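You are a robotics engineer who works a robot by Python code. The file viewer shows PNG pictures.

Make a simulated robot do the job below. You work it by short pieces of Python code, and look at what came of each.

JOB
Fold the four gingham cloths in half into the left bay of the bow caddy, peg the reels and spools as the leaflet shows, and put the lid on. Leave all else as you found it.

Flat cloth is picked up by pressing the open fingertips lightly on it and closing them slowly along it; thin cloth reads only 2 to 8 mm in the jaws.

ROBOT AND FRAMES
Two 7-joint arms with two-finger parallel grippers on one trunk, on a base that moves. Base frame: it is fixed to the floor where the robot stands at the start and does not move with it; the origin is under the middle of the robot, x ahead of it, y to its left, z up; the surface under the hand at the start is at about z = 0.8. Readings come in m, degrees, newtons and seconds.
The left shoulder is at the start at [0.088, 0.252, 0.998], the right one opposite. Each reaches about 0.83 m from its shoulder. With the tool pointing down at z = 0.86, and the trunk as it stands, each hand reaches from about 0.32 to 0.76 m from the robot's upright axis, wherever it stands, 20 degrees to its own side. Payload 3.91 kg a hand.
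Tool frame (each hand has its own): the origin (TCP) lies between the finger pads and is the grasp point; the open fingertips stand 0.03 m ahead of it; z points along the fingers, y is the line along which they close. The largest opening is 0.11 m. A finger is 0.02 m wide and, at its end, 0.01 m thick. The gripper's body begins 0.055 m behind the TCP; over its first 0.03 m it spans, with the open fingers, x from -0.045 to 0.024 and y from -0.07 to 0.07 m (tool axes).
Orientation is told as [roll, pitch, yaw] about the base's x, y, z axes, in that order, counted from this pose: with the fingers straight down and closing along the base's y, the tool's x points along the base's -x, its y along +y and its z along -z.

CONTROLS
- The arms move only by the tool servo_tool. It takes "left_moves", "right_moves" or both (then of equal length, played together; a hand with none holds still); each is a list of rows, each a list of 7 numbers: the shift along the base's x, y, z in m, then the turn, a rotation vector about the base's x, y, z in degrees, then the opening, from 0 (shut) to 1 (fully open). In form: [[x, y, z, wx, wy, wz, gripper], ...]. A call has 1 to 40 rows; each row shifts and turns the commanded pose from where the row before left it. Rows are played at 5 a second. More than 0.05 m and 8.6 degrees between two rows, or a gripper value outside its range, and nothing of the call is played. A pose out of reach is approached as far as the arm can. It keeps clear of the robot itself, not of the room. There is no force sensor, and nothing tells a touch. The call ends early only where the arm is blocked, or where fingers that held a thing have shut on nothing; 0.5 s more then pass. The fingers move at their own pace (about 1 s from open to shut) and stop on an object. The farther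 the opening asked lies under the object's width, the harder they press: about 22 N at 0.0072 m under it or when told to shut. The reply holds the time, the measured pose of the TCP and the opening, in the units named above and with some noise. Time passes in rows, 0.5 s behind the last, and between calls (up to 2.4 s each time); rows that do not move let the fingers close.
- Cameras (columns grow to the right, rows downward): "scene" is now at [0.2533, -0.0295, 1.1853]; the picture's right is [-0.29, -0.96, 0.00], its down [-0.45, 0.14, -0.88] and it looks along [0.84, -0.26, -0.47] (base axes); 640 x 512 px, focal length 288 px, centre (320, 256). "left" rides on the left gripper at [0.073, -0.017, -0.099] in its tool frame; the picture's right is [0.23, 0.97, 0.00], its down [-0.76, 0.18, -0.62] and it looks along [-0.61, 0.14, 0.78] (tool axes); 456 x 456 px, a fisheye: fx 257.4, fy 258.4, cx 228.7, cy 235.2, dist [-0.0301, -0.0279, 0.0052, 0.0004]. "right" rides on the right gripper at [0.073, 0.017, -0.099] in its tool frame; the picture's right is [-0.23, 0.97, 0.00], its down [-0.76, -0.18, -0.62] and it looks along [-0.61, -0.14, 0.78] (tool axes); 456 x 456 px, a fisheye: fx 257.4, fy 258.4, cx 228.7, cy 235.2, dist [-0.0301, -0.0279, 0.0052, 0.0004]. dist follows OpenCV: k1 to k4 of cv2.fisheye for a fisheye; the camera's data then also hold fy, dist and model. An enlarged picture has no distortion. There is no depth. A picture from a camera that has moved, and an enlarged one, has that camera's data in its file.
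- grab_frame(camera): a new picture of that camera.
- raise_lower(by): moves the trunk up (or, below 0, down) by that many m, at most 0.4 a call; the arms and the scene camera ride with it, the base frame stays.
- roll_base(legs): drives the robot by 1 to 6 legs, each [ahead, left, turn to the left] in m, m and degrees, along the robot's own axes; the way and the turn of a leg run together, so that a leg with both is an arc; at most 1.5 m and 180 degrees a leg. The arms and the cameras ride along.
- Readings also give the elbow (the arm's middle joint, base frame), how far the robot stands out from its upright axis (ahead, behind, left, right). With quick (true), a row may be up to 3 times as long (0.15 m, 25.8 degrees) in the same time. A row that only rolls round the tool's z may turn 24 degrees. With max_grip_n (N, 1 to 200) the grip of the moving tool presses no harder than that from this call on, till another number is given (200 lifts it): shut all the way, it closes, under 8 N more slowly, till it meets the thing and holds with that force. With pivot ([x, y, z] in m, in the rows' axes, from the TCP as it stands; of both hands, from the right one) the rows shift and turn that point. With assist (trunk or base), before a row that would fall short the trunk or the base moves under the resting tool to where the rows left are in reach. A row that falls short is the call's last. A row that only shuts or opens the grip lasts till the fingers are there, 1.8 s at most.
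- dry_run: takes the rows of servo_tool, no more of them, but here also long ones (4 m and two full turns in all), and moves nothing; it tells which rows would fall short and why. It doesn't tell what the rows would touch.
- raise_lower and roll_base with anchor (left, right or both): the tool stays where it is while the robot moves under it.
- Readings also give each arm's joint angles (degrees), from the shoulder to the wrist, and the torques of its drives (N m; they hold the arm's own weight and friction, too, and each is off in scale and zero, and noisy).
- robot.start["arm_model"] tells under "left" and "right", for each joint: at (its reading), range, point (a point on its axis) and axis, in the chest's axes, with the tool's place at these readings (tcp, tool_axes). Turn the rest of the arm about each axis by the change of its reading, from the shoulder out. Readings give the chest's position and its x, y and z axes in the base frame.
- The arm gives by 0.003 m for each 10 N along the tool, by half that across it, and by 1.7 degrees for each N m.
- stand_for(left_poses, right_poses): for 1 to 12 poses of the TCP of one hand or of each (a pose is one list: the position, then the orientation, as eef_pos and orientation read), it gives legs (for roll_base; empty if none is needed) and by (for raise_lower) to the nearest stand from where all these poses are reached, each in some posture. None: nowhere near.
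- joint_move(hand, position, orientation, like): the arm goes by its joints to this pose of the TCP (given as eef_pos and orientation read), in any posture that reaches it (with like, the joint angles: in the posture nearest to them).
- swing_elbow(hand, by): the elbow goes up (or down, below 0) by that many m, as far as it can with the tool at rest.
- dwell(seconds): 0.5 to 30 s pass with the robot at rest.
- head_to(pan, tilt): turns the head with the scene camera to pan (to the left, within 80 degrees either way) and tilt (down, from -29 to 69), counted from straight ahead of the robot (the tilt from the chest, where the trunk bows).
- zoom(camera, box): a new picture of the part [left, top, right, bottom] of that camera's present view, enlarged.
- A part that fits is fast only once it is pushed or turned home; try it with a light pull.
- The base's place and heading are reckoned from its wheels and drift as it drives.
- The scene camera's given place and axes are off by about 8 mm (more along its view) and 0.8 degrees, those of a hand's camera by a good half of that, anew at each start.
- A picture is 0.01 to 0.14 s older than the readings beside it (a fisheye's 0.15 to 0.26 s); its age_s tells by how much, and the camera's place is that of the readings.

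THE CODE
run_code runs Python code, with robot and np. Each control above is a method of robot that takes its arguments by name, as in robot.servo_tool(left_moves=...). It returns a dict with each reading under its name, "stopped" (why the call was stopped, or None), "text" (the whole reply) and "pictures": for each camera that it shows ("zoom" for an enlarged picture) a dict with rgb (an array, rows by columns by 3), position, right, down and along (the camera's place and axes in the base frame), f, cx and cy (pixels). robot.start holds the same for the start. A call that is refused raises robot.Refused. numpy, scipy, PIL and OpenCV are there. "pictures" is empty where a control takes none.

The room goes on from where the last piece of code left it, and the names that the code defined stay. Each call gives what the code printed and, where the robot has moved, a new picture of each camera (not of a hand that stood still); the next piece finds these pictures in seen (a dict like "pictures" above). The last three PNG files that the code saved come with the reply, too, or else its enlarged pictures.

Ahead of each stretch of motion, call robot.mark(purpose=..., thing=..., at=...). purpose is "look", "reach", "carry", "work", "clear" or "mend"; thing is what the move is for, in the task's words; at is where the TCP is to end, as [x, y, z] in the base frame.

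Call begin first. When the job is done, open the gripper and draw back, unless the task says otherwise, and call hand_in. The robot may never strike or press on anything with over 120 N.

Request:
begin()

```text
The code runs in /workdir/runs/start0.
time_s: 0.0
left_eef_pos: [0.493, 0.0658, 1.0085]
left_orientation: [0.0, -0.2, -0.1]
left_width: 0.11
left_joint angles: [152.1, 21.4, -89.8, 92.0, -65.2, 98.6, -107.7]
left_joint torques: [17.11, 0.05, 9.6, -2.91, 0.21, -0.33, 0.04]
left_elbow: [0.3761, 0.3451, 1.14]
right_eef_pos: [0.4624, -0.3334, 1.0603]
right_orientation: [0.3, 0.5, -0.1]
right_width: 0.11
right_joint angles: [16.3, 134.1, 37.2, 99.4, 132.6, -92.1, 32.2]
right_joint torques: [14.01, 7.29, 8.83, -6.93, 0.02, -0.06, 0.14]
right_elbow: [0.1929, -0.479, 1.22]
trunk travel left (down, up): [-0.257, 0.258]
robot x, y, heading: [-0.0018, -0.0013, 0.2]
stands out: [0.54, 0.32, 0.41, 0.56]
chest position: [0.0721, 0.0, 1.0094]
chest axes: [[0.8104, 0.0, -0.5858], [0.0, 1.0, 0.0], [0.5858, 0.0, 0.8104]]
head pan, tilt: [-17.1, 27.9]
at 0 s; pictures: scene, right, left
```

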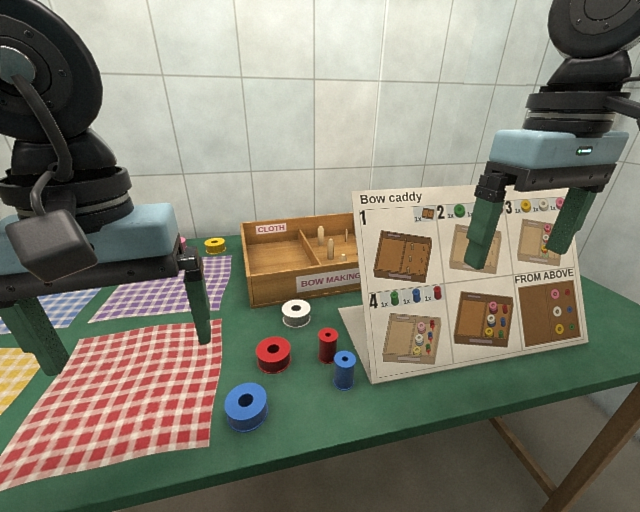

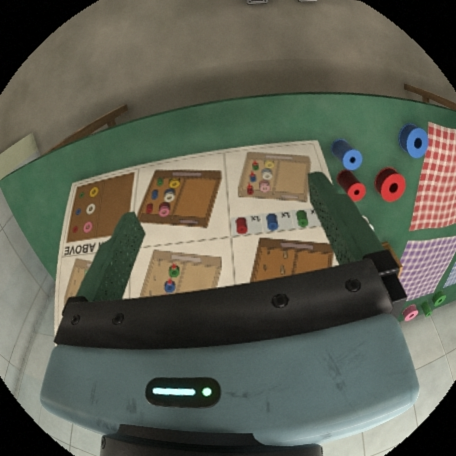

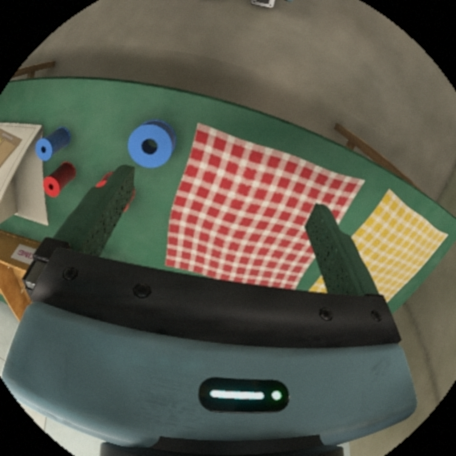

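```python
import json
print({k:(v if k not in ('pictures','text','arm_model') else None) for k,v in robot.start.items()})
print(robot.start['arm_model'])
for k,p in robot.start['pictures'].items():
    print(k,{a:b for a,b in p.items() if a!='rgb'})
z1=robot.zoom(camera='scene',box=[345,180,600,390])
z2=robot.zoom(camera='scene',box=[225,190,385,320])
z3=robot.zoom(camera='right',box=[50,130,340,330])
print(z1['pictures']['zoom']['rgb'].shape)
```

```text
{'stopped': None, 'text': None, 'time_s': 0.0, 'left_eef_pos': [0.493, 0.0658, 1.0085], 'left_orientation': [0.0, -0.2, -0.1], 'left_width': 0.11, 'left_joint angles': [152.1, 21.4, -89.8, 92.0, -65.2, 98.6, -107.7], 'left_joint torques': [17.11, 0.05, 9.6, -2.91, 0.21, -0.33, 0.04], 'left_elbow': [0.3761, 0.3451, 1.14], 'right_eef_pos': [0.4624, -0.3334, 1.0603], 'right_orientation': [0.3, 0.5, -0.1], 'right_width': 0.11, 'right_joint angles': [16.3, 134.1, 37.2, 99.4, 132.6, -92.1, 32.2], 'right_joint torques': [14.01, 7.29, 8.83, -6.93, 0.02, -0.06, 0.14], 'right_elbow': [0.1929, -0.479, 1.22], 'trunk travel left (down, up)': [-0.257, 0.258], 'robot x, y, heading': [-0.0018, -0.0013, 0.2], 'stands out': [0.54, 0.32, 0.41, 0.56], 'chest position': [0.0721, 0.0, 1.0094], 'chest axes': [[0.8104, 0.0, -0.5858], [0.0, 1.0, 0.0], [0.5858, 0.0, 0.8104]], 'head pan, tilt': [-17.1, 27.9], 'pictures': None, 'arm_model': None}
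{'left': {'at': [152.14, 21.39, -89.83, 91.95, -65.18, 98.56, -107.66], 'range': [[-66.0, 170.0], [-23.0, 147.0], [-147.0, 147.0], [2.0, 144.0], [-164.0, 164.0], [-115.0, 115.0], [-172.0, 172.0]], 'point': [[0.02, 0.182, 0.0], [0.02, 0.252, 0.0], [0.0634, 0.2884, 0.0822], [0.1699, 0.3455, 0.2837], [0.1981, 0.2628, 0.3377], [0.2301, 0.0658, 0.3995], [0.2624, 0.0658, 0.355]], 'axis': [[0.0, -1.0, 0.0], [-0.8841, 0.0, 0.4674], [-0.4352, -0.3648, -0.8231], [0.8846, -0.0027, -0.4664], [-0.153, 0.943, -0.2956], [0.7712, 0.301, 0.561], [-0.5883, 0.0002, 0.8086]], 'slides': [False, False, False, False, False, False, False], 'tcp': [0.3418, 0.0657, 0.2458], 'tool_axes': [[-0.8086, 0.0025, -0.5883], [0.0021, 1.0, 0.0013], [0.5883, -0.0002, -0.8086]]}, 'right': {'at': [16.29, 134.07, 37.16, 99.4, 132.57, -92.13, 32.22], 'range': [[-66.0, 170.0], [-23.0, 147.0], [-147.0, 147.0], [2.0, 144.0], [-164.0, 164.0], [-115.0, 115.0], [-172.0, 172.0]], 'point': [[0.02, -0.182, 0.0], [0.02, -0.252, 0.0], [0.0005, -0.3237, 0.0667], [-0.0256, -0.4785, 0.2414], [0.0373, -0.4455, 0.3156], [0.1765, -0.3344, 0.4248], [0.2083, -0.3341, 0.38]], 'axis': [[0.0, -1.0, 0.0], [-0.9598, 0.0, -0.2805], [-0.1951, -0.7185, 0.6676], [-0.7404, 0.5543, 0.3802], [0.6665, 0.5318, 0.5225], [0.4364, -0.8465, 0.3049], [0.5792, 0.005, -0.8151]], 'slides': [False, False, False, False, False, False, False], 'tcp': [0.2865, -0.3334, 0.2699], 'tool_axes': [[-0.8152, 0.001, -0.5792], [-0.0021, 1.0, 0.0047], [0.5792, 0.005, -0.8151]]}}
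scene {'position': array([ 0.2533, -0.0295,  1.1853]), 'right': array([-0.2937, -0.9559,  0.    ]), 'down': array([-0.4468,  0.1373, -0.884 ]), 'along': array([ 0.845 , -0.2596, -0.4674]), 'f': 287.5, 'cx': 320.0, 'cy': 256.0, 'age_s': 0.033}
right {'position': array([ 0.3894, -0.3171,  1.1597]), 'right': array([0.2293, 0.9733, 0.0028]), 'down': array([ 0.7659, -0.1823,  0.6165]), 'along': array([ 0.6006, -0.1393, -0.7874]), 'f': 257.4, 'cx': 228.7, 'cy': 235.2, 'fy': 258.4, 'dist': array([-0.0301, -0.0279,  0.0052,  0.0004]), 'model': 'fisheye', 'age_s': 0.17}
left {'position': array([0.4198, 0.0489, 1.1073]), 'right': array([-0.2236,  0.9747, -0.0015]), 'down': array([0.7601, 0.1753, 0.6257]), 'along': array([ 0.61  ,  0.1388, -0.7801]), 'f': 257.4, 'cx': 228.7, 'cy': 235.2, 'fy': 258.4, 'dist': array([-0.0301, -0.0279,  0.0052,  0.0004]), 'model': 'fisheye', 'age_s': 0.201}
(512, 640, 3)
at 0 s; pictures: 002_zoom.png, 003_zoom.png, 004_zoom.png
```

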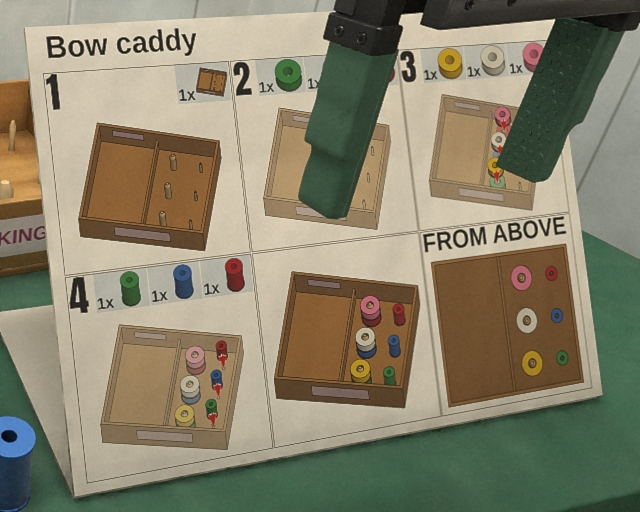

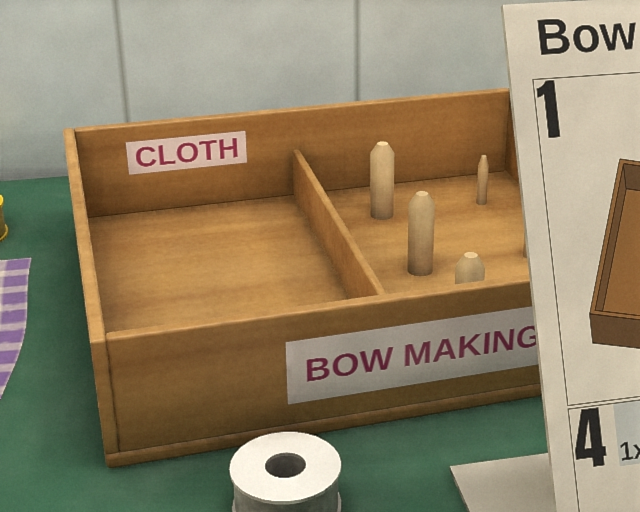

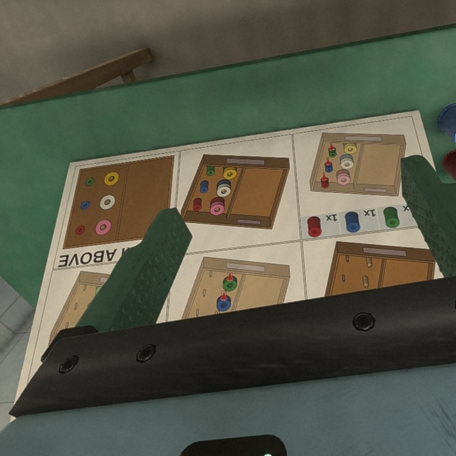

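```python
from PIL import Image
z1=robot.zoom(camera='scene',box=[445,280,535,352])
z2=robot.zoom(camera='scene',box=[430,190,580,285])
z3=robot.zoom(camera='right',box=[140,240,230,310])
```

```text
at 0 s; pictures: 005_zoom.png, 006_zoom.png, 007_zoom.png
```

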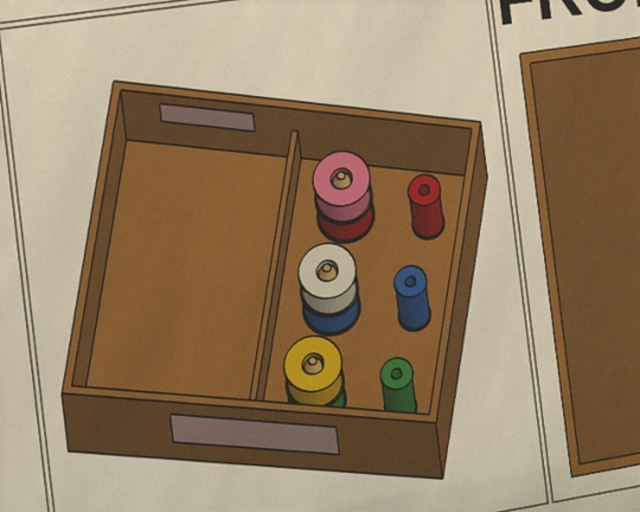

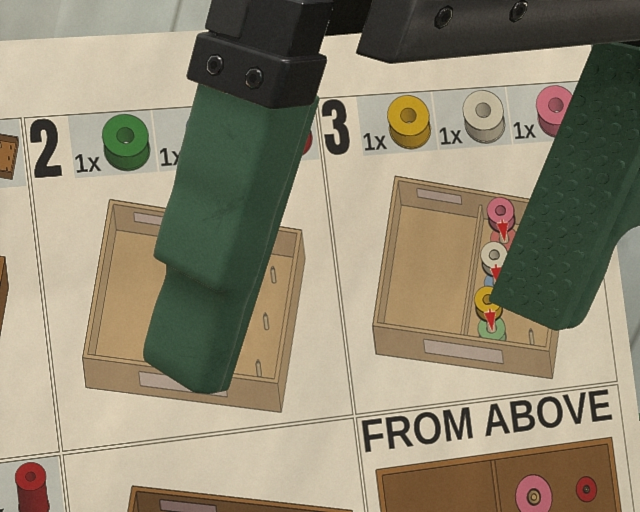

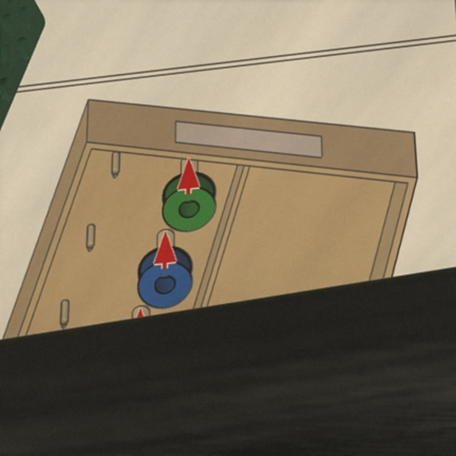

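```python
import cv2, numpy as np
from scipy.spatial.transform import Rotation as Rot
np.set_printoptions(precision=4,suppress=True,linewidth=160)
def ray(p,u,v):
    if p.get('model')=='fisheye':
        K=np.array([[p['f'],0,p['cx']],[0,p['fy'],p['cy']],[0,0,1.]])
        x=(u-p['cx'])/p['f']; y=(v-p['cy'])/p['fy']; td=np.hypot(x,y); k=p['dist']; t=td
        for _ in range(30):
            ft=t*(1+k[0]*t**2+k[1]*t**4+k[2]*t**6+k[3]*t**8)-td
            dt=1+3*k[0]*t**2+5*k[1]*t**4+7*k[2]*t**6+9*k[3]*t**8
            t-=ft/dt
        s=np.sin(t)/td if td>1e-9 else 1
        d=np.array([x*s,y*s,np.cos(t)])
    else:
        d=np.array([(u-p['cx'])/p['f'],(v-p['cy'])/p.get('fy',p['f']),1.])
    w=d[0]*np.array(p['right'])+d[1]*np.array(p['down'])+d[2]*np.array(p['along'])
    return np.array(p['position']),w/np.linalg.norm(w)
def onz(p,u,v,z):
    o,d=ray(p,u,v); return o+d*(z-o[2])/d[2]
def proj(p,X):
    X=np.atleast_2d(np.array(X,float))-np.array(p['position'])
    c=np.stack([X@np.array(p['right']),X@np.array(p['down']),X@np.array(p['along'])],1)
    if p.get('model')=='fisheye':
        r=np.hypot(c[:,0],c[:,1]); t=np.arctan2(r,c[:,2]); k=p['dist']
        td=t*(1+k[0]*t**2+k[1]*t**4+k[2]*t**6+k[3]*t**8)
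        return np.stack([p['cx']+p['f']*td*c[:,0]/np.maximum(r,1e-9),p['cy']+p['fy']*td*c[:,1]/np.maximum(r,1e-9)],1)
    return np.stack([p['cx']+p['f']*c[:,0]/c[:,2],p['cy']+p.get('fy',p['f'])*c[:,1]/c[:,2]],1)
def tri(obs):
    A=np.zeros((3,3));b=np.zeros(3);R=[]
    for p,u,v in obs:
        o,d=ray(p,u,v);M=np.eye(3)-np.outer(d,d);A+=M;b+=M@o;R.append((o,M))
    X=np.linalg.solve(A,b)
    return X,[round(float(np.linalg.norm(M@(X-o))),4) for o,M in R]
P={}
for k,p in robot.start['pictures'].items(): P['0'+k]=p
P['z_caddy0']=robot.zoom(camera='scene',box=[225,190,385,320])['pictures']['zoom']
P['z_reels0']=robot.zoom(camera='scene',box=[205,290,385,440])['pictures']['zoom']
robot.mark(purpose='look',thing='the gingham cloths, reels and the lid',at=[0.493,0.066,1.008])
r=robot.head_to(pan=22,tilt=30)
print(r['text'])
```

```text
time_s: 1.4
left_eef_pos: [0.4931, 0.0658, 1.0085]
left_orientation: [0.0, -0.2, -0.1]
left_width: 0.11
left_joint angles: [152.1, 21.4, -89.8, 92.0, -65.2, 98.6, -107.7]
left_joint torques: [17.5, -0.07, 10.07, -2.83, 0.2, -0.21, 0.03]
left_elbow: [0.3761, 0.3451, 1.14]
right_eef_pos: [0.4624, -0.3334, 1.0603]
right_orientation: [0.3, 0.5, -0.1]
right_width: 0.11
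right_joint angles: [16.3, 134.1, 37.2, 99.4, 132.6, -92.1, 32.2]
right_joint torques: [14.0, 7.38, 8.59, -6.95, 0.0, -0.05, 0.12]
right_elbow: [0.1929, -0.479, 1.22]
trunk travel left (down, up): [-0.257, 0.258]
robot x, y, heading: [-0.0018, -0.0013, 0.2]
stands out: [0.54, 0.32, 0.41, 0.56]
chest position: [0.0721, 0.0, 1.0094]
chest axes: [[0.8104, 0.0, -0.5858], [0.0, 1.0, 0.0], [0.5858, 0.0, 0.8104]]
head pan, tilt: [21.9, 30.0]
at 1 s; pictures: scene, 008_zoom.png, 009_zoom.png
```

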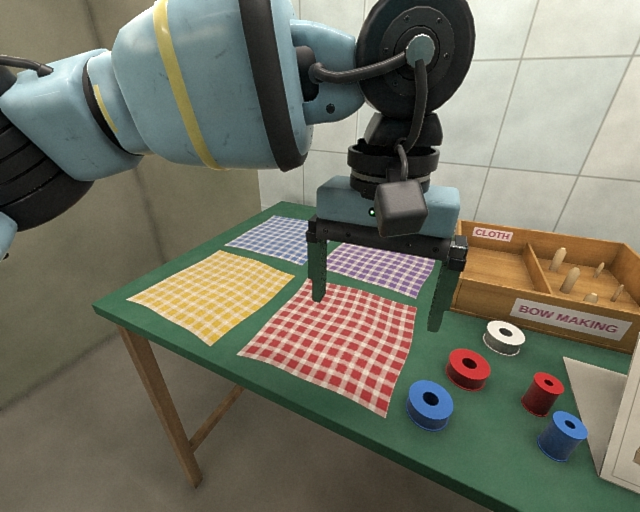

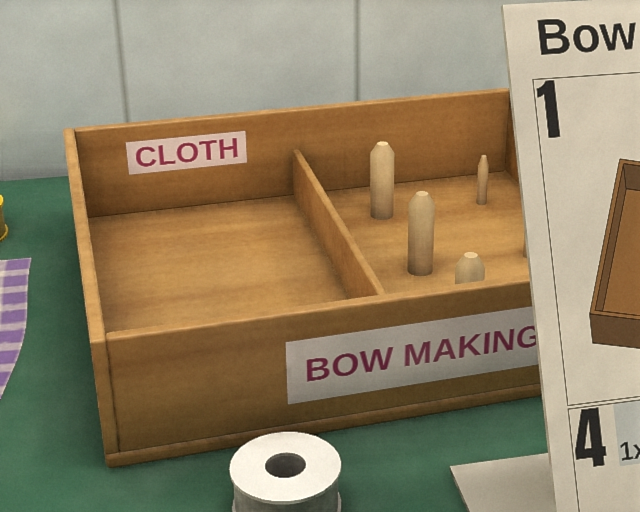

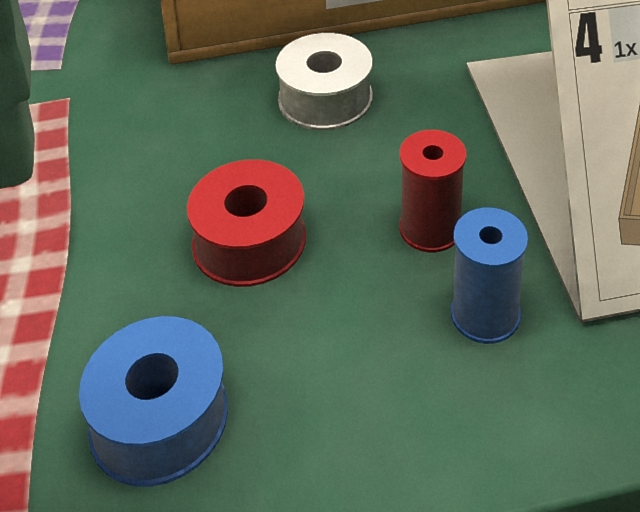

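```python
P['1scene']=seen['scene']
print({a:b for a,b in seen['scene'].items() if a!='rgb'})
P['z_cloth1']=robot.zoom(camera='scene',box=[110,190,440,430])['pictures']['zoom']
P['z_caddy1']=robot.zoom(camera='scene',box=[440,200,640,360])['pictures']['zoom']
P['z_r1']=robot.zoom(camera='right',box=[350,220,456,340])['pictures']['zoom']
s0=P['0scene'];s1=P['1scene'];l0=P['0left'];r0=P['0right']
print('red corner near right',tri([(s0,209,445),(s1,386,417),(l0,198,123),(r0,429,122)]))
print('blue reel top',tri([(s0,245,401),(s1,430,398),(l0,149,146),(r0,417,143)]))
for n,(u,v) in dict(redNL=(237,354),redNR=(386,417),redFR=(417,307),redFL=(308,279),yNL=(127,299),yNR=(211,345),yFR=(295,276),yFL=(218,250),bNL=(225,245),bNR=(303,265),bFL=(275,215),pNR=(416,298),tNL=(93,306),tFL=(283,202)).items():
    print(n,onz(s1,u,v,0.8))
```

```text
{'position': array([0.2495, 0.0371, 1.1815]), 'right': array([ 0.3733, -0.9277,  0.    ]), 'down': array([-0.4643, -0.1868, -0.8658]), 'along': array([ 0.8032,  0.3232, -0.5004]), 'f': 287.5, 'cx': 320.0, 'cy': 256.0, 'age_s': 0.054}
red corner near right (array([0.5024, 0.0371, 0.789 ]), [0.0088, 0.003, 0.0088, 0.0027])
blue reel top (array([ 0.5354, -0.0152,  0.813 ]), [0.0098, 0.0031, 0.0097, 0.0041])
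redNL [0.5071 0.29   0.8   ]
redNR [0.493  0.0393 0.8   ]
redFR [0.7435 0.0237 0.8   ]
redFL [0.7521 0.2695 0.8   ]
yNL [0.5421 0.5931 0.8   ]
yNR [0.5066 0.3435 0.8   ]
yFR [0.752  0.3031 0.8   ]
yFL [0.7877 0.5561 0.8   ]
bNL [0.8191 0.5571 0.8   ]
bNR [0.8039 0.3063 0.8   ]
bFL [1.0703 0.5381 0.8   ]
pNR [0.7729 0.0287 0.8   ]
tNL [0.5002 0.6367 0.8   ]
tFL [1.2009 0.5766 0.8   ]
at 1 s; pictures: 012_zoom.png, 013_zoom.png, 014_zoom.png
```

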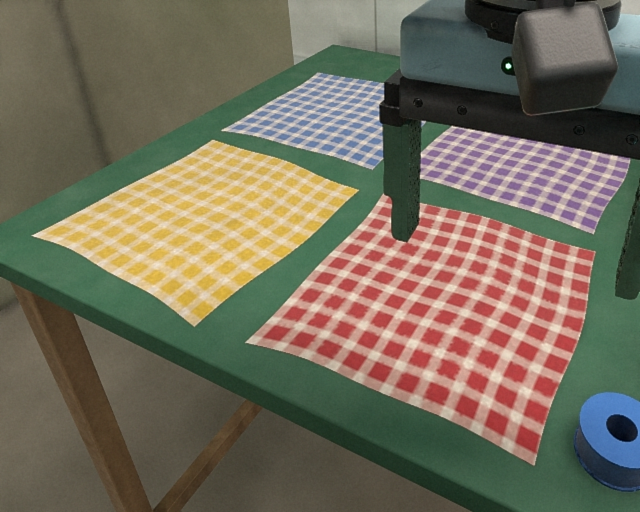

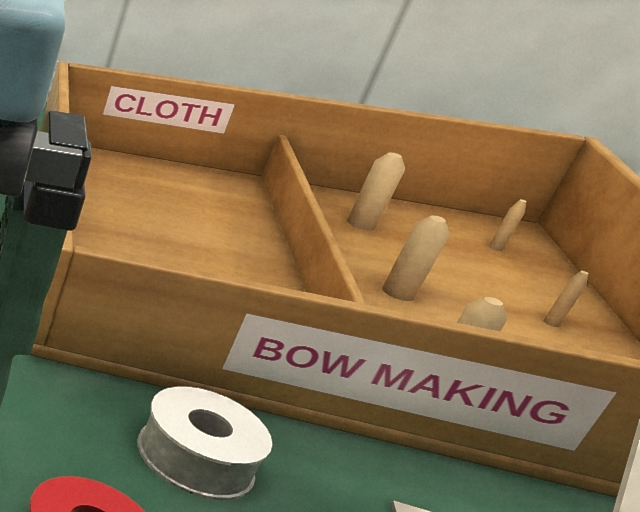

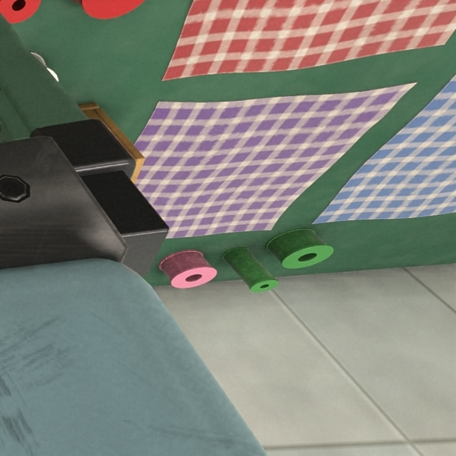

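```python
P['z_l_base']=robot.zoom(camera='left',box=[170,0,350,120])['pictures']['zoom']
P['z_r_base']=robot.zoom(camera='right',box=[190,0,370,120])['pictures']['zoom']
P['z_r_right']=robot.zoom(camera='right',box=[0,120,160,330])['pictures']['zoom']
zr=P['z_r1']
for n,(u,v) in dict(pink=(194,277),gsp=(264,286),green=(307,257)).items():
    print(n,onz(zr,u,v,0.845 if n=='gsp' else 0.82))
print('yellow',onz(s0,215,242,0.82))
for n,(u,v) in dict(pNR=(159,102),pNL=(417,83),pFL=(271,230),bNR=(456,76),bFR=(312,223)).items(): print(n,onz(zr,u,v,0.8))
for poses in ([[1.1,0.2,0.83,0,0,0]],[[1.1,0.2,0.83,0,-20,0]],[[1.06,0.42,0.83,0,0,0]]):
    try: print(poses,robot.stand_for(left_poses=poses)['text'])
    except Exception as e: print(e)
print(robot.stand_for(left_poses=[[1.03,-0.1,0.85,0,0,0]],right_poses=[[0.8,-0.1,0.85,0,0,0]]))
```

```text
pink [1.1129 0.1314 0.82  ]
gsp [1.1064 0.1968 0.845 ]
green [1.0929 0.2619 0.82  ]
yellow [1.0918 0.0418 0.82  ]
pNR [0.7736 0.0092 0.8   ]
pNL [0.8063 0.2527 0.8   ]
pFL [1.0499 0.2182 0.8   ]
bNR [0.8051 0.2847 0.8   ]
bFR [1.0452 0.2638 0.8   ]
[[1.1, 0.2, 0.83, 0, 0, 0]] legs: [[0.375, 0.225, 0.0], [0.0, 0.0, -60.0]]
by: 0.2
[[1.1, 0.2, 0.83, 0, -20, 0]] legs: [[0.45, 0.0, 0.0], [0.0, 0.0, -15.0]]
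by: 0.2
[[1.06, 0.42, 0.83, 0, 0, 0]] legs: [[0.375, 0.225, 0.0], [0.0, 0.0, -30.0]]
by: 0.1
{'stopped': None, 'text': 'legs: [[0.45, -0.15, 0.0], [0.0, 0.0, -15.0]]\nby: 0.2', 'legs': [[0.45, -0.15, 0.0], [0.0, 0.0, -15.0]], 'by': 0.2, 'pictures': {}}
at 1 s; pictures: scene, 015_zoom.png, 016_zoom.png, 017_zoom.png
```

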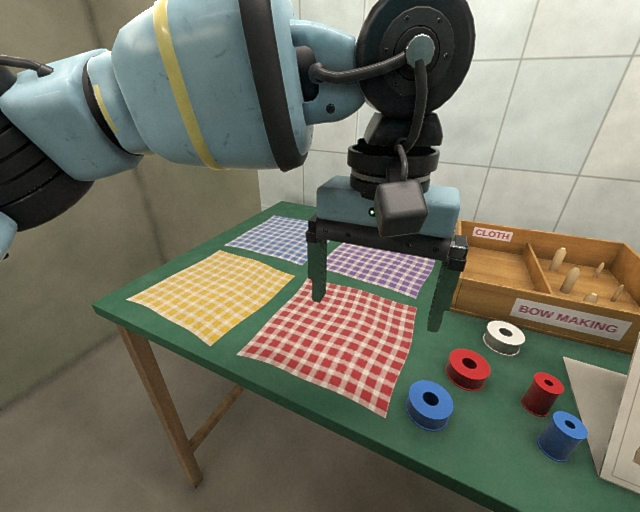

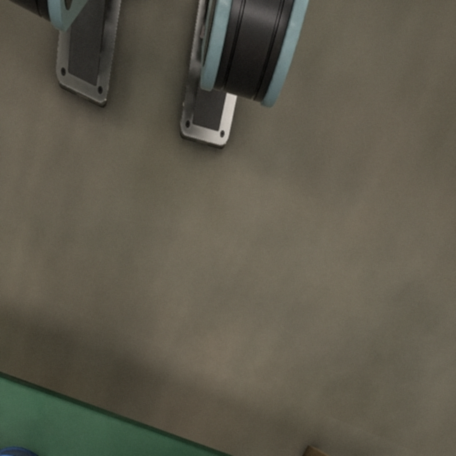

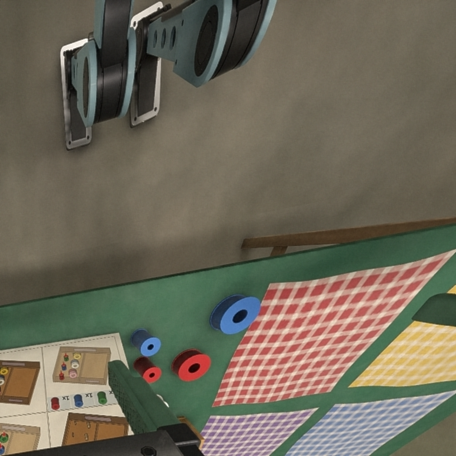

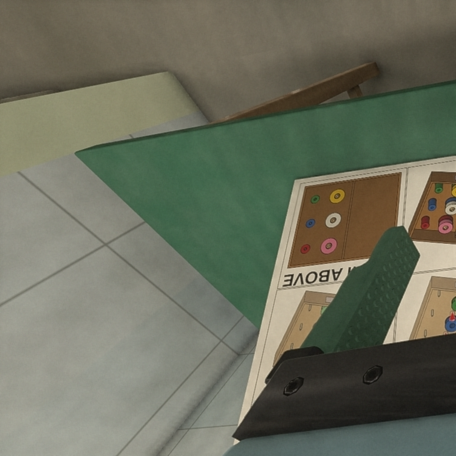

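```python
zc0=P['z_caddy0'];zc1=P['z_caddy1']
for n,(a,b) in dict(FLbot=((108,467),(32,354)),FLtop=((90,338),(62,249)),BLtop=((64,129),(58,62)),divBack=((297,150),(283,136)),pegB=((382,144),(394,155)),pegM=((422,193),(437,218)),pegF=((471,254),(492,300)),thinB=((484,156),(523,201)),pegBb=((382,216),(362,224)),pegMb=((420,271),(399,292))).items():
    print(n,tri([(zc0,*a),(zc1,*b)]))
print('FLbot',onz(zc0,108,467,0.8),onz(zc1,32,354,0.8))
print('BRtop',onz(zc1,590,136,0.88),'BLtop',onz(zc1,58,62,0.88),'FLtop',onz(zc1,62,249,0.88))
print('leaflet',onz(s0,372,383,0.8),onz(s0,588,342,0.8),onz(s0,339,309,0.8),onz(r0,318,141,0.8),onz(r0,72,183,0.8))
zb=P['z_r_right']
print('table NR',onz(zb,75,152,0.8),'wall corner',onz(zb,168,71,0.0),onz(zb,210,125,0),'leg',onz(zb,378,68,0))
print('toe',onz(P['z_l_base'],204,145,0.02),onz(P['z_l_base'],83,100,0.02))
print('knee',tri([(P['z_l_base'],238,100),(P['z_r_base'],222,76)]))
print('table edge',onz(l0,100,80,0.8),onz(l0,300,126,0.8),onz(l0,440,205,0.8),onz(r0,200,100,0.8),onz(r0,400,96,0.8))
cur=np.array([0.493,0.0658,1.0085])
for tgt,rv in (([0.72,0.25,0.83],[0,0,0]),([0.76,0.25,0.83],[0,0,0]),([0.80,0.25,0.83],[0,-20,0]),([0.85,0.25,0.83],[0,-35,0]),([0.25,0.25,0.83],[0,0,0])):
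    print(tgt,rv,robot.dry_run(left_moves=[list(np.array(tgt)-cur)+rv+[1]])['text'])
```

```text
FLbot (array([ 0.719 , -0.0327,  0.831 ]), [0.0022, 0.0022])
FLtop (array([ 0.7213, -0.0327,  0.9036]), [0.0031, 0.0031])
BLtop (array([ 1.0322, -0.037 ,  0.8915]), [0.0029, 0.0029])
divBack (array([ 1.0108, -0.1993,  0.8648]), [0.0025, 0.0025])
pegB (array([ 0.9578, -0.2483,  0.8847]), [0.0021, 0.0021])
pegM (array([ 0.8745, -0.2493,  0.8833]), [0.002, 0.002])
pegF (array([ 0.7895, -0.2499,  0.8817]), [0.002, 0.002])
thinB (array([ 0.9547, -0.3245,  0.8674]), [0.0022, 0.0022])
pegBb (array([ 0.9521, -0.2467,  0.8318]), [0.002, 0.002])
pegMb (array([ 0.8661, -0.246 ,  0.8319]), [0.0017, 0.0017])
FLbot [ 0.7639 -0.0329  0.8   ] [ 0.7566 -0.0385  0.8   ]
BRtop [ 1.0497 -0.3893  0.88  ] BLtop [ 1.0546 -0.0392  0.88  ] FLtop [ 0.7549 -0.0378  0.88  ]
leaflet [ 0.5203 -0.1965  0.8   ] [ 0.4837 -0.6137  0.8   ] [ 0.7076 -0.2113  0.8   ] [ 0.5213 -0.2101  0.8   ] [ 0.4852 -0.6246  0.8   ]
table NR [ 0.3999 -0.8423  0.8   ] wall corner [ 0.2911 -1.4521  0.    ] [ 0.4573 -1.4579  0.    ] leg [ 0.4349 -0.8072  0.    ]
toe [0.1145 0.1145 0.02  ] [ 0.1158 -0.1129  0.02  ]
knee (array([0.1799, 0.1189, 0.4046]), [0.0035, 0.0035])
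table edge [ 0.456  -0.1073  0.8   ] [0.4729 0.1508 0.8   ] [0.4993 0.4763 0.8   ] [ 0.4275 -0.3653  0.8   ] [ 0.4535 -0.0503  0.8   ]
[0.72, 0.25, 0.83] [0, 0, 0] every row is in reach
[0.76, 0.25, 0.83] [0, 0, 0] left hand would fall short: row 1 (row 1: joint 7 at its end (1 is at the shoulder); short by 0.04 m and 0.0 degrees; no clear posture reaches the last pose from here; it does with the base 0.1 m ahead and 0.0 to the left; it does with the tool turned by [0.0, -30.0, 0.0] degrees about the base axes; with assist the robot looks for a place from which the rows are in reach)
[0.8, 0.25, 0.83] [0, -20, 0] left hand would fall short: row 1 (row 1: joint 7 at its end (1 is at the shoulder); short by 0.005 m and 0.0 degrees; the last pose is in reach with the trunk moved by -0.05 m; with assist the robot looks for a place from which the rows are in reach)
[0.85, 0.25, 0.83] [0, -35, 0] left hand would fall short: row 1 (row 1: joint 7 at its end (1 is at the shoulder); short by 0.014 m and 1.0 degrees; the last pose is in reach with the trunk moved by -0.05 m; with assist the robot looks for a place from which the rows are in reach)
[0.25, 0.25, 0.83] [0, 0, 0] left hand would fall short: row 1 (row 1: joint 4 at its end (1 is at the shoulder); short by 0.11 m and 0.0 degrees; the last pose is in reach with the trunk moved by -0.2 m; with assist the robot looks for a place from which the rows are in reach)
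at 1 s; pictures: scene
```

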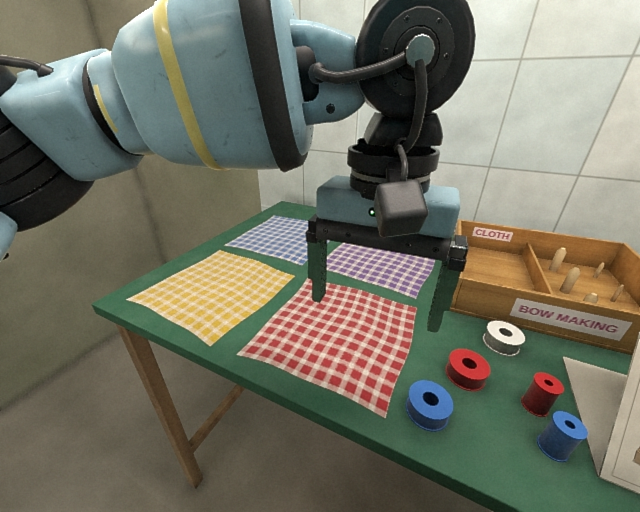

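```python
BL=onz(s0,372,383,0.8);BR=onz(s0,588,342,0.8);e=(BR-BL)/np.linalg.norm(BR-BL)
o,d=ray(s0,352,191); t=((BL-o)@e)/(d@e); print('leaflet top left',o+t*d, np.linalg.norm(o+t*d-BL))
robot.mark(purpose='look',thing='the room between the robot and the table',at=[0.493,0.066,1.008])
r=robot.head_to(pan=0,tilt=69)
print(r['head pan, tilt'],{a:b for a,b in r['pictures']['scene'].items() if a!='rgb'} if r['pictures'] else None)
```

```text
leaflet top left [ 0.6671 -0.2094  1.0641] 0.3024209831581279
[0.0, 68.7] None
at 3 s; pictures: scene
```

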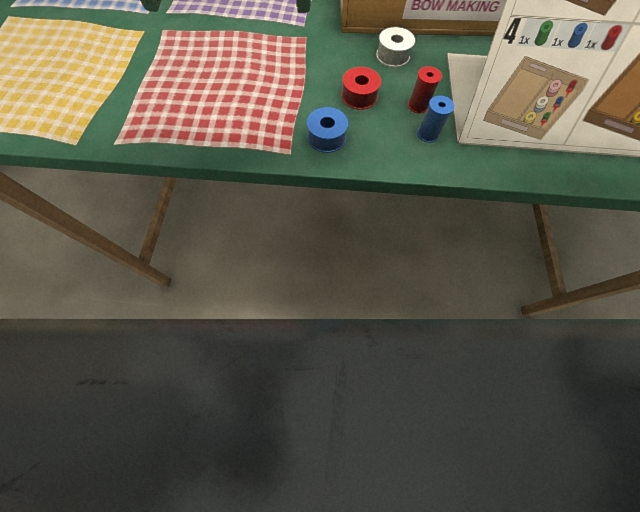

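```python
P['2scene']=seen['scene']; s2=P['2scene']
print({a:b for a,b in s2.items() if a!='rgb'})
print(ray(s2,320,320))
def rot_rows(R0,R1): return (R1*R0.inv()).as_rotvec(degrees=True)
def RPY(r,p,y): return Rot.from_euler('xyz',[r,p,y],degrees=True)
cur=np.array([0.493,0.0658,1.0085])
for z in (0.8,):
  for name,R in (('back',Rot.from_rotvec([0,0,0])),('in',RPY(-80,0,-50)),('in2',RPY(-80,0,-70)),('in3',RPY(-50,0,-70))):
    for x in (0.25,0.2,0.15,0.1,0.05,0.0):
        t=robot.dry_run(left_moves=[list(np.array([0.33,0.1,z])-cur)+list(R.as_rotvec(degrees=True))+[0],[x-0.33,-0.05,0,0,0,0,0]])['text']
        print(name,x,t[:230])
```

```text
{'position': array([0.2171, 0.    , 1.1257]), 'right': array([-0.0001, -1.    ,  0.    ]), 'down': array([-0.9314,  0.0001, -0.3639]), 'along': array([ 0.3639,  0.    , -0.9314]), 'f': 287.5, 'cx': 320.0, 'cy': 256.0, 'age_s': 0.041}
(array([0.2171, 0.    , 1.1257]), array([ 0.1528,  0.    , -0.9883]))
back 0.25 every row is in reach
back 0.2 left hand would fall short: row 2 (row 2: joint 4 at its end (1 is at the shoulder); short by 0.082 m and 0.0 degrees; the last pose is in reach with the trunk moved by 0.1 m; with assist the robot looks for a place from which the
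back 0.15 left hand would fall short: row 2 (row 2: joint 4 at its end (1 is at the shoulder); short by 0.139 m and 0.0 degrees; the last pose is in reach with the trunk moved by 0.2 m; with assist the robot looks for a place from which the
back 0.1 left hand would fall short: row 2 (row 2: joint 4 at its end (1 is at the shoulder); short by 0.19 m and 0.0 degrees; no clear posture reaches the last pose from here; it does with the base -0.071 m ahead and 0.071 to the left and
back 0.05 left hand would fall short: row 2 (row 2: joint 4 at its end (1 is at the shoulder); short by 0.242 m and 0.0 degrees; no clear posture reaches the last pose from here; it does with the base -0.2 m ahead and 0.0 to the left; with 
back 0.0 left hand would fall short: row 2 (row 2: joint 4 at its end (1 is at the shoulder); short by 0.293 m and 0.0 degrees; no clear posture reaches the last pose from here; it does with the base 0.2 m ahead and 0.0 to the left and the
in 0.25 every row is in reach
in 0.2 every row is in reach
in 0.15 every row is in reach
in 0.1 left hand would fall short: row 2 (row 2: the arm would meet the robot's body; short by 0.041 m and 0.0 degrees; the last pose is in reach with the trunk moved by 0.1 m; with assist the robot looks for a place from which the rows 
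in 0.05 left hand would fall short: row 2 (row 2: the arm would meet the robot's body; short by 0.092 m and 0.0 degrees; the last pose is in reach with the trunk moved by 0.25 m; with assist the robot looks for a place from which the rows
in 0.0 left hand would fall short: row 2 (row 2: the arm would meet the robot's body; short by 0.143 m and 0.0 degrees; no clear posture reaches the last pose from here; it does with the base -0.071 m ahead and 0.071 to the left and the 
in2 0.25 every row is in reach
in2 0.2 every row is in reach
in2 0.15 every row is in reach
in2 0.1 left hand would fall short: row 2 (row 2: the arm would meet the robot's body; short by 0.047 m and 0.0 degrees; the last pose is in reach with the trunk moved by 0.1 m; with assist the robot looks for a place from which the rows 
in2 0.05 left hand would fall short: row 2 (row 2: the arm would meet the robot's body; short by 0.097 m and 0.0 degrees; the last pose is in reach with the trunk moved by 0.25 m; with assist the robot looks for a place from which the rows
in2 0.0 left hand would fall short: row 2 (row 2: the arm would meet the robot's body; short by 0.148 m and 0.0 degrees; no clear posture reaches the last pose from here; it does with the base -0.071 m ahead and 0.071 to the left and the 
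in3 0.25 every row is in reach
in3 0.2 every row is in reach
in3 0.15 every row is in reach
in3 0.1 left hand would fall short: row 2 (row 2: joint 4 at its end (1 is at the shoulder); short by 0.052 m and 0.0 degrees; the last pose is in reach with the trunk moved by 0.1 m; with assist the robot looks for a place from which the
in3 0.05 left hand would fall short: row 2 (row 2: joint 4 at its end (1 is at the shoulder); short by 0.108 m and 0.0 degrees; no clear posture reaches the last pose from here; it does with the base -0.1 m ahead and 0.0 to the left; with 
in3 0.0 left hand would fall short: row 2 (row 2: joint 4 at its end (1 is at the shoulder); short by 0.162 m and 0.0 degrees; no clear posture reaches the last pose from here; it does with the base -0.1 m ahead and 0.0 to the left and th
at 3 s; pictures: scene
```

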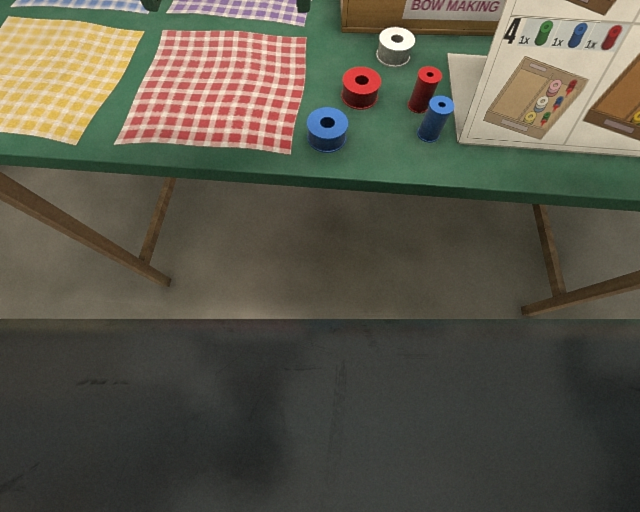

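```python
import re
for z in (0.7,0.75,0.8,0.85,0.9):
  for y in (-0.05,0.05,0.12,0.17,0.22):
    out=[]
    for name,R in (('in',RPY(-90,0,-60)),('in2',RPY(-90,0,-85))):
        t=robot.dry_run(left_moves=[list(np.array([0.30,y,z])-cur)+list(R.as_rotvec(degrees=True))+[0],[-0.35,0,0,0,0,0,0]])['text']
        m=re.search(r'row (\d): ([^;]*); short by ([\d.]+) m',t)
        out.append((m.group(1),m.group(2)[:32],round(-0.05+float(m.group(3)),3)) if m else t[:40])
    print(z,y,out)
```

```text
0.7 -0.05 [('2', "the arm would meet the robot's b", 0.067), ('1', 'joint 6, 7 at its end (1 is at t', -0.017)]
0.7 0.05 [('2', "the arm would meet the robot's b", 0.067), ('1', 'joint 6, 7 at its end (1 is at t', -0.015)]
0.7 0.12 [('1', 'joint 6, 7 at its end (1 is at t', -0.039), ('1', 'joint 6, 7 at its end (1 is at t', 0.0)]
0.7 0.17 [('1', 'joint 6, 7 at its end (1 is at t', -0.025), ('1', 'joint 6, 7 at its end (1 is at t', 0.013)]
0.7 0.22 [('1', 'joint 6, 7 at its end (1 is at t', -0.006), ('1', 'joint 6, 7 at its end (1 is at t', 0.032)]
0.75 -0.05 [('2', "the arm would meet the robot's b", 0.103), ('1', 'joint 6, 7 at its end (1 is at t', -0.042)]
0.75 0.05 [('2', "the arm would meet the robot's b", 0.103), ('1', 'joint 6, 7 at its end (1 is at t', -0.038)]
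0.75 0.12 [('2', "the arm would meet the robot's b", 0.104), ('1', 'joint 6, 7 at its end (1 is at t', -0.025)]
0.75 0.17 [('2', "the arm would meet the robot's b", 0.104), ('1', 'joint 6, 7 at its end (1 is at t', -0.009)]
0.75 0.22 [('1', 'joint 6, 7 at its end (1 is at t', -0.032), ('1', 'joint 6, 7 at its end (1 is at t', 0.01)]
0.8 -0.05 [('2', "the arm would meet the robot's b", 0.139), ('2', "the arm would meet the robot's b", 0.139)]
0.8 0.05 [('2', "the arm would meet the robot's b", 0.139), ('2', "the arm would meet the robot's b", 0.139)]
0.8 0.12 [('2', "the arm would meet the robot's b", 0.139), ('1', 'joint 6, 7 at its end (1 is at t', -0.046)]
0.8 0.17 [('2', "the arm would meet the robot's b", 0.139), ('1', 'joint 6, 7 at its end (1 is at t', -0.03)]
0.8 0.22 [('2', 'joint 4, 7 at its end (1 is at t', 0.074), ('1', 'joint 6, 7 at its end (1 is at t', -0.008)]
0.85 -0.05 [('2', "the arm would meet the robot's b", 0.174), ('2', "the arm would meet the robot's b", 0.175)]
0.85 0.05 [('2', "the arm would meet the robot's b", 0.175), ('2', "the arm would meet the robot's b", 0.175)]
0.85 0.12 [('2', "the arm would meet the robot's b", 0.175), ('2', "the arm would meet the robot's b", 0.175)]
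0.85 0.17 [('2', "the arm would meet the robot's b", 0.175), ('2', "the arm would meet the robot's b", 0.175)]
0.85 0.22 [('2', 'joint 4, 7 at its end (1 is at t', 0.123), ('1', 'joint 6, 7 at its end (1 is at t', -0.025)]
0.9 -0.05 [('2', "the arm would meet the robot's b", 0.211), ('2', "the arm would meet the robot's b", 0.211)]
0.9 0.05 [('2', "the arm would meet the robot's b", 0.211), ('2', "the arm would meet the robot's b", 0.211)]
0.9 0.12 [('2', "the arm would meet the robot's b", 0.211), ('2', "the arm would meet the robot's b", 0.211)]
0.9 0.17 [('2', "the arm would meet the robot's b", 0.211), ('2', "the arm would meet the robot's b", 0.211)]
0.9 0.22 [('2', "the arm would meet the robot's b", 0.19), ('1', 'joint 6, 7 at its end (1 is at t', -0.041)]
at 3 s; pictures: scene
```

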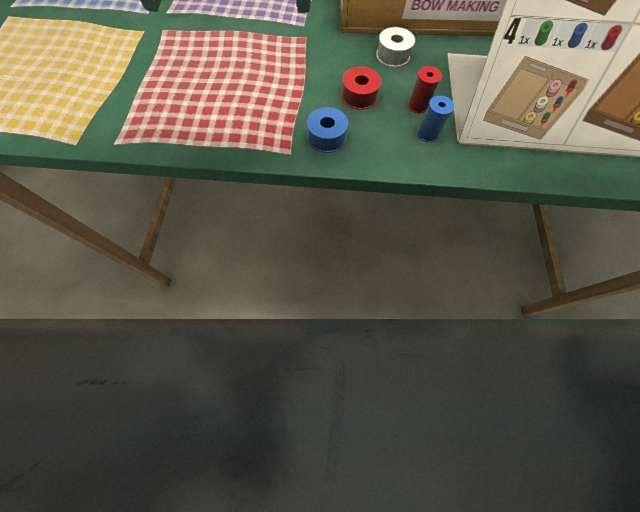

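```python
robot.mark(purpose='look',thing='the table, for the cloths and the lid',at=[0.493,0.066,1.208])
r=robot.raise_lower(by=0.2)
r=robot.head_to(pan=-8,tilt=42)
print(r['text'])
```

```text
time_s: 7.2
left_eef_pos: [0.4932, 0.0654, 1.208]
left_orientation: [-0.1, -0.2, -0.1]
left_width: 0.11
left_joint angles: [122.3, 16.6, -73.6, 81.4, -80.2, 111.1, -111.7]
left_joint torques: [19.85, -0.14, 10.16, -0.66, 0.25, -0.22, 0.04]
left_elbow: [0.361, 0.32, 1.2811]
right_eef_pos: [0.4621, -0.3332, 1.2596]
right_orientation: [0.4, 0.5, -0.1]
right_width: 0.11
right_joint angles: [-6.0, 139.7, 36.3, 90.0, 134.1, -90.2, 26.9]
right_joint torques: [16.85, 6.3, 8.32, -7.16, 0.0, -0.11, 0.15]
right_elbow: [0.1799, -0.4539, 1.429]
trunk travel left (down, up): [-0.457, 0.058]
robot x, y, heading: [-0.0018, -0.0013, 0.2]
stands out: [0.54, 0.28, 0.39, 0.53]
chest position: [0.0249, 0.0, 1.2072]
chest axes: [[0.9428, 0.0, -0.3335], [0.0, 1.0, 0.0], [0.3335, 0.0, 0.9428]]
head pan, tilt: [-8.1, 42.0]
at 7 s; pictures: scene, right, left
```

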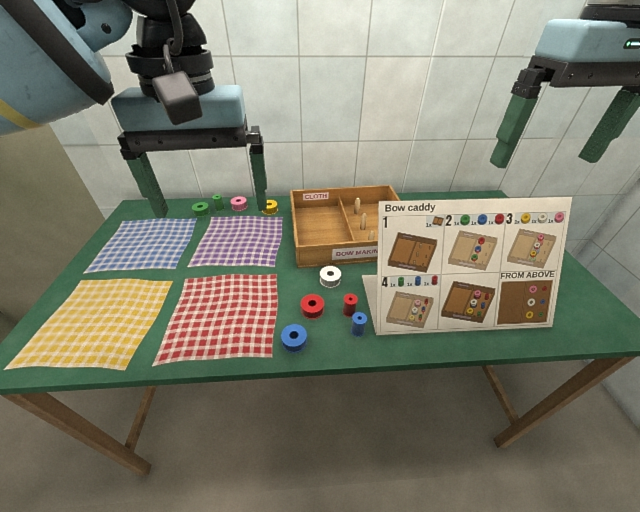

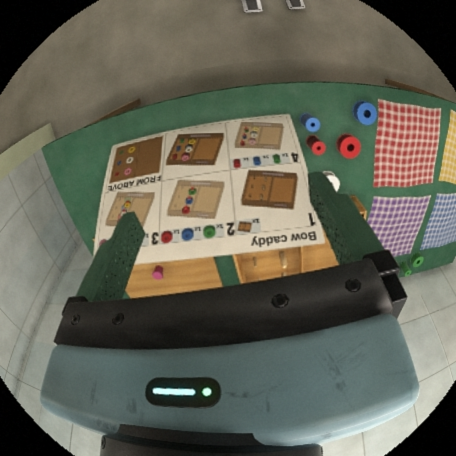

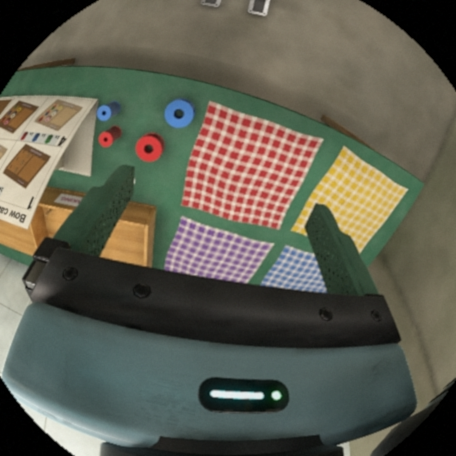

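```python
for k in ('scene','left','right'): P['3'+k]=seen[k]
def Z(name,cam,box):
    P[name]=robot.zoom(camera=cam,box=[int(b) for b in box])['pictures']['zoom']; P[name]['cam']=cam; return P[name]
print({a:b for a,b in seen['scene'].items() if a!='rgb'})
Z('z3_cl','scene',[70,180,300,375])
Z('z3_caddy','scene',[275,175,405,280])
Z('z3_lcl','left',[150,85,350,285])
```

```text
{'position': array([ 0.1688, -0.0129,  1.3791]), 'right': array([-0.1406, -0.9901,  0.    ]), 'down': array([-0.6628,  0.0941, -0.7429]), 'along': array([ 0.7355, -0.1044, -0.6695]), 'f': 287.5, 'cx': 320.0, 'cy': 256.0, 'age_s': 0.031}
at 7 s; pictures: 110_zoom.png, 111_zoom.png, 112_zoom.png
```

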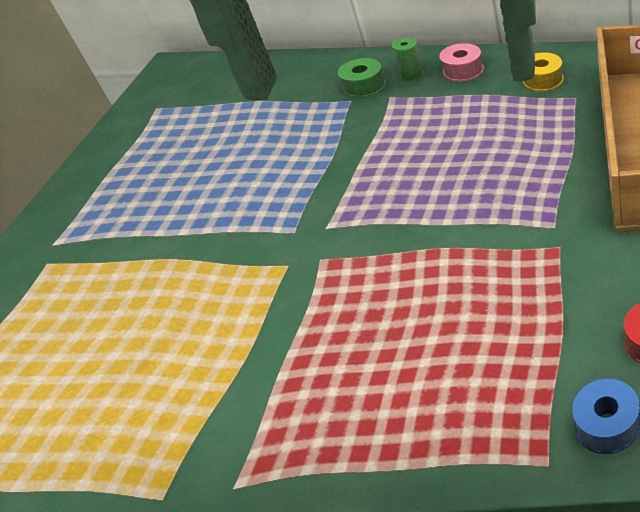

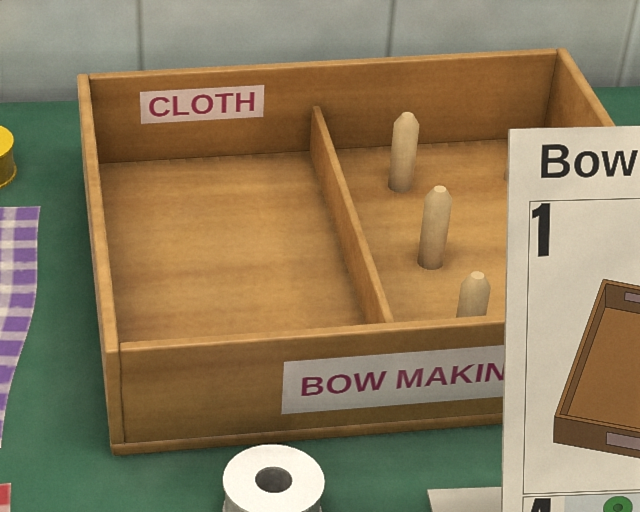

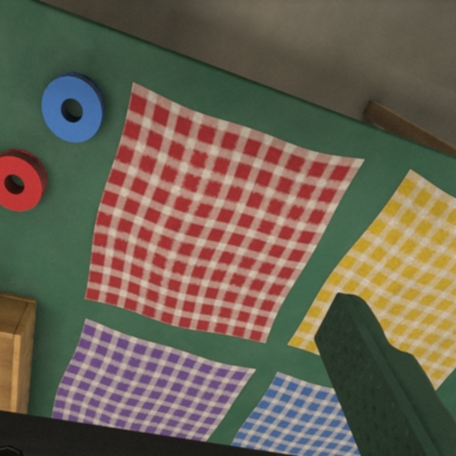

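```python
Z('z3_far','scene',[185,170,290,240])
Z('z3_lid','right',[90,220,350,320])
Z('z3_leaf','scene',[430,200,570,280])
```

```text
at 7 s; pictures: 113_zoom.png, 114_zoom.png, 115_zoom.png
```

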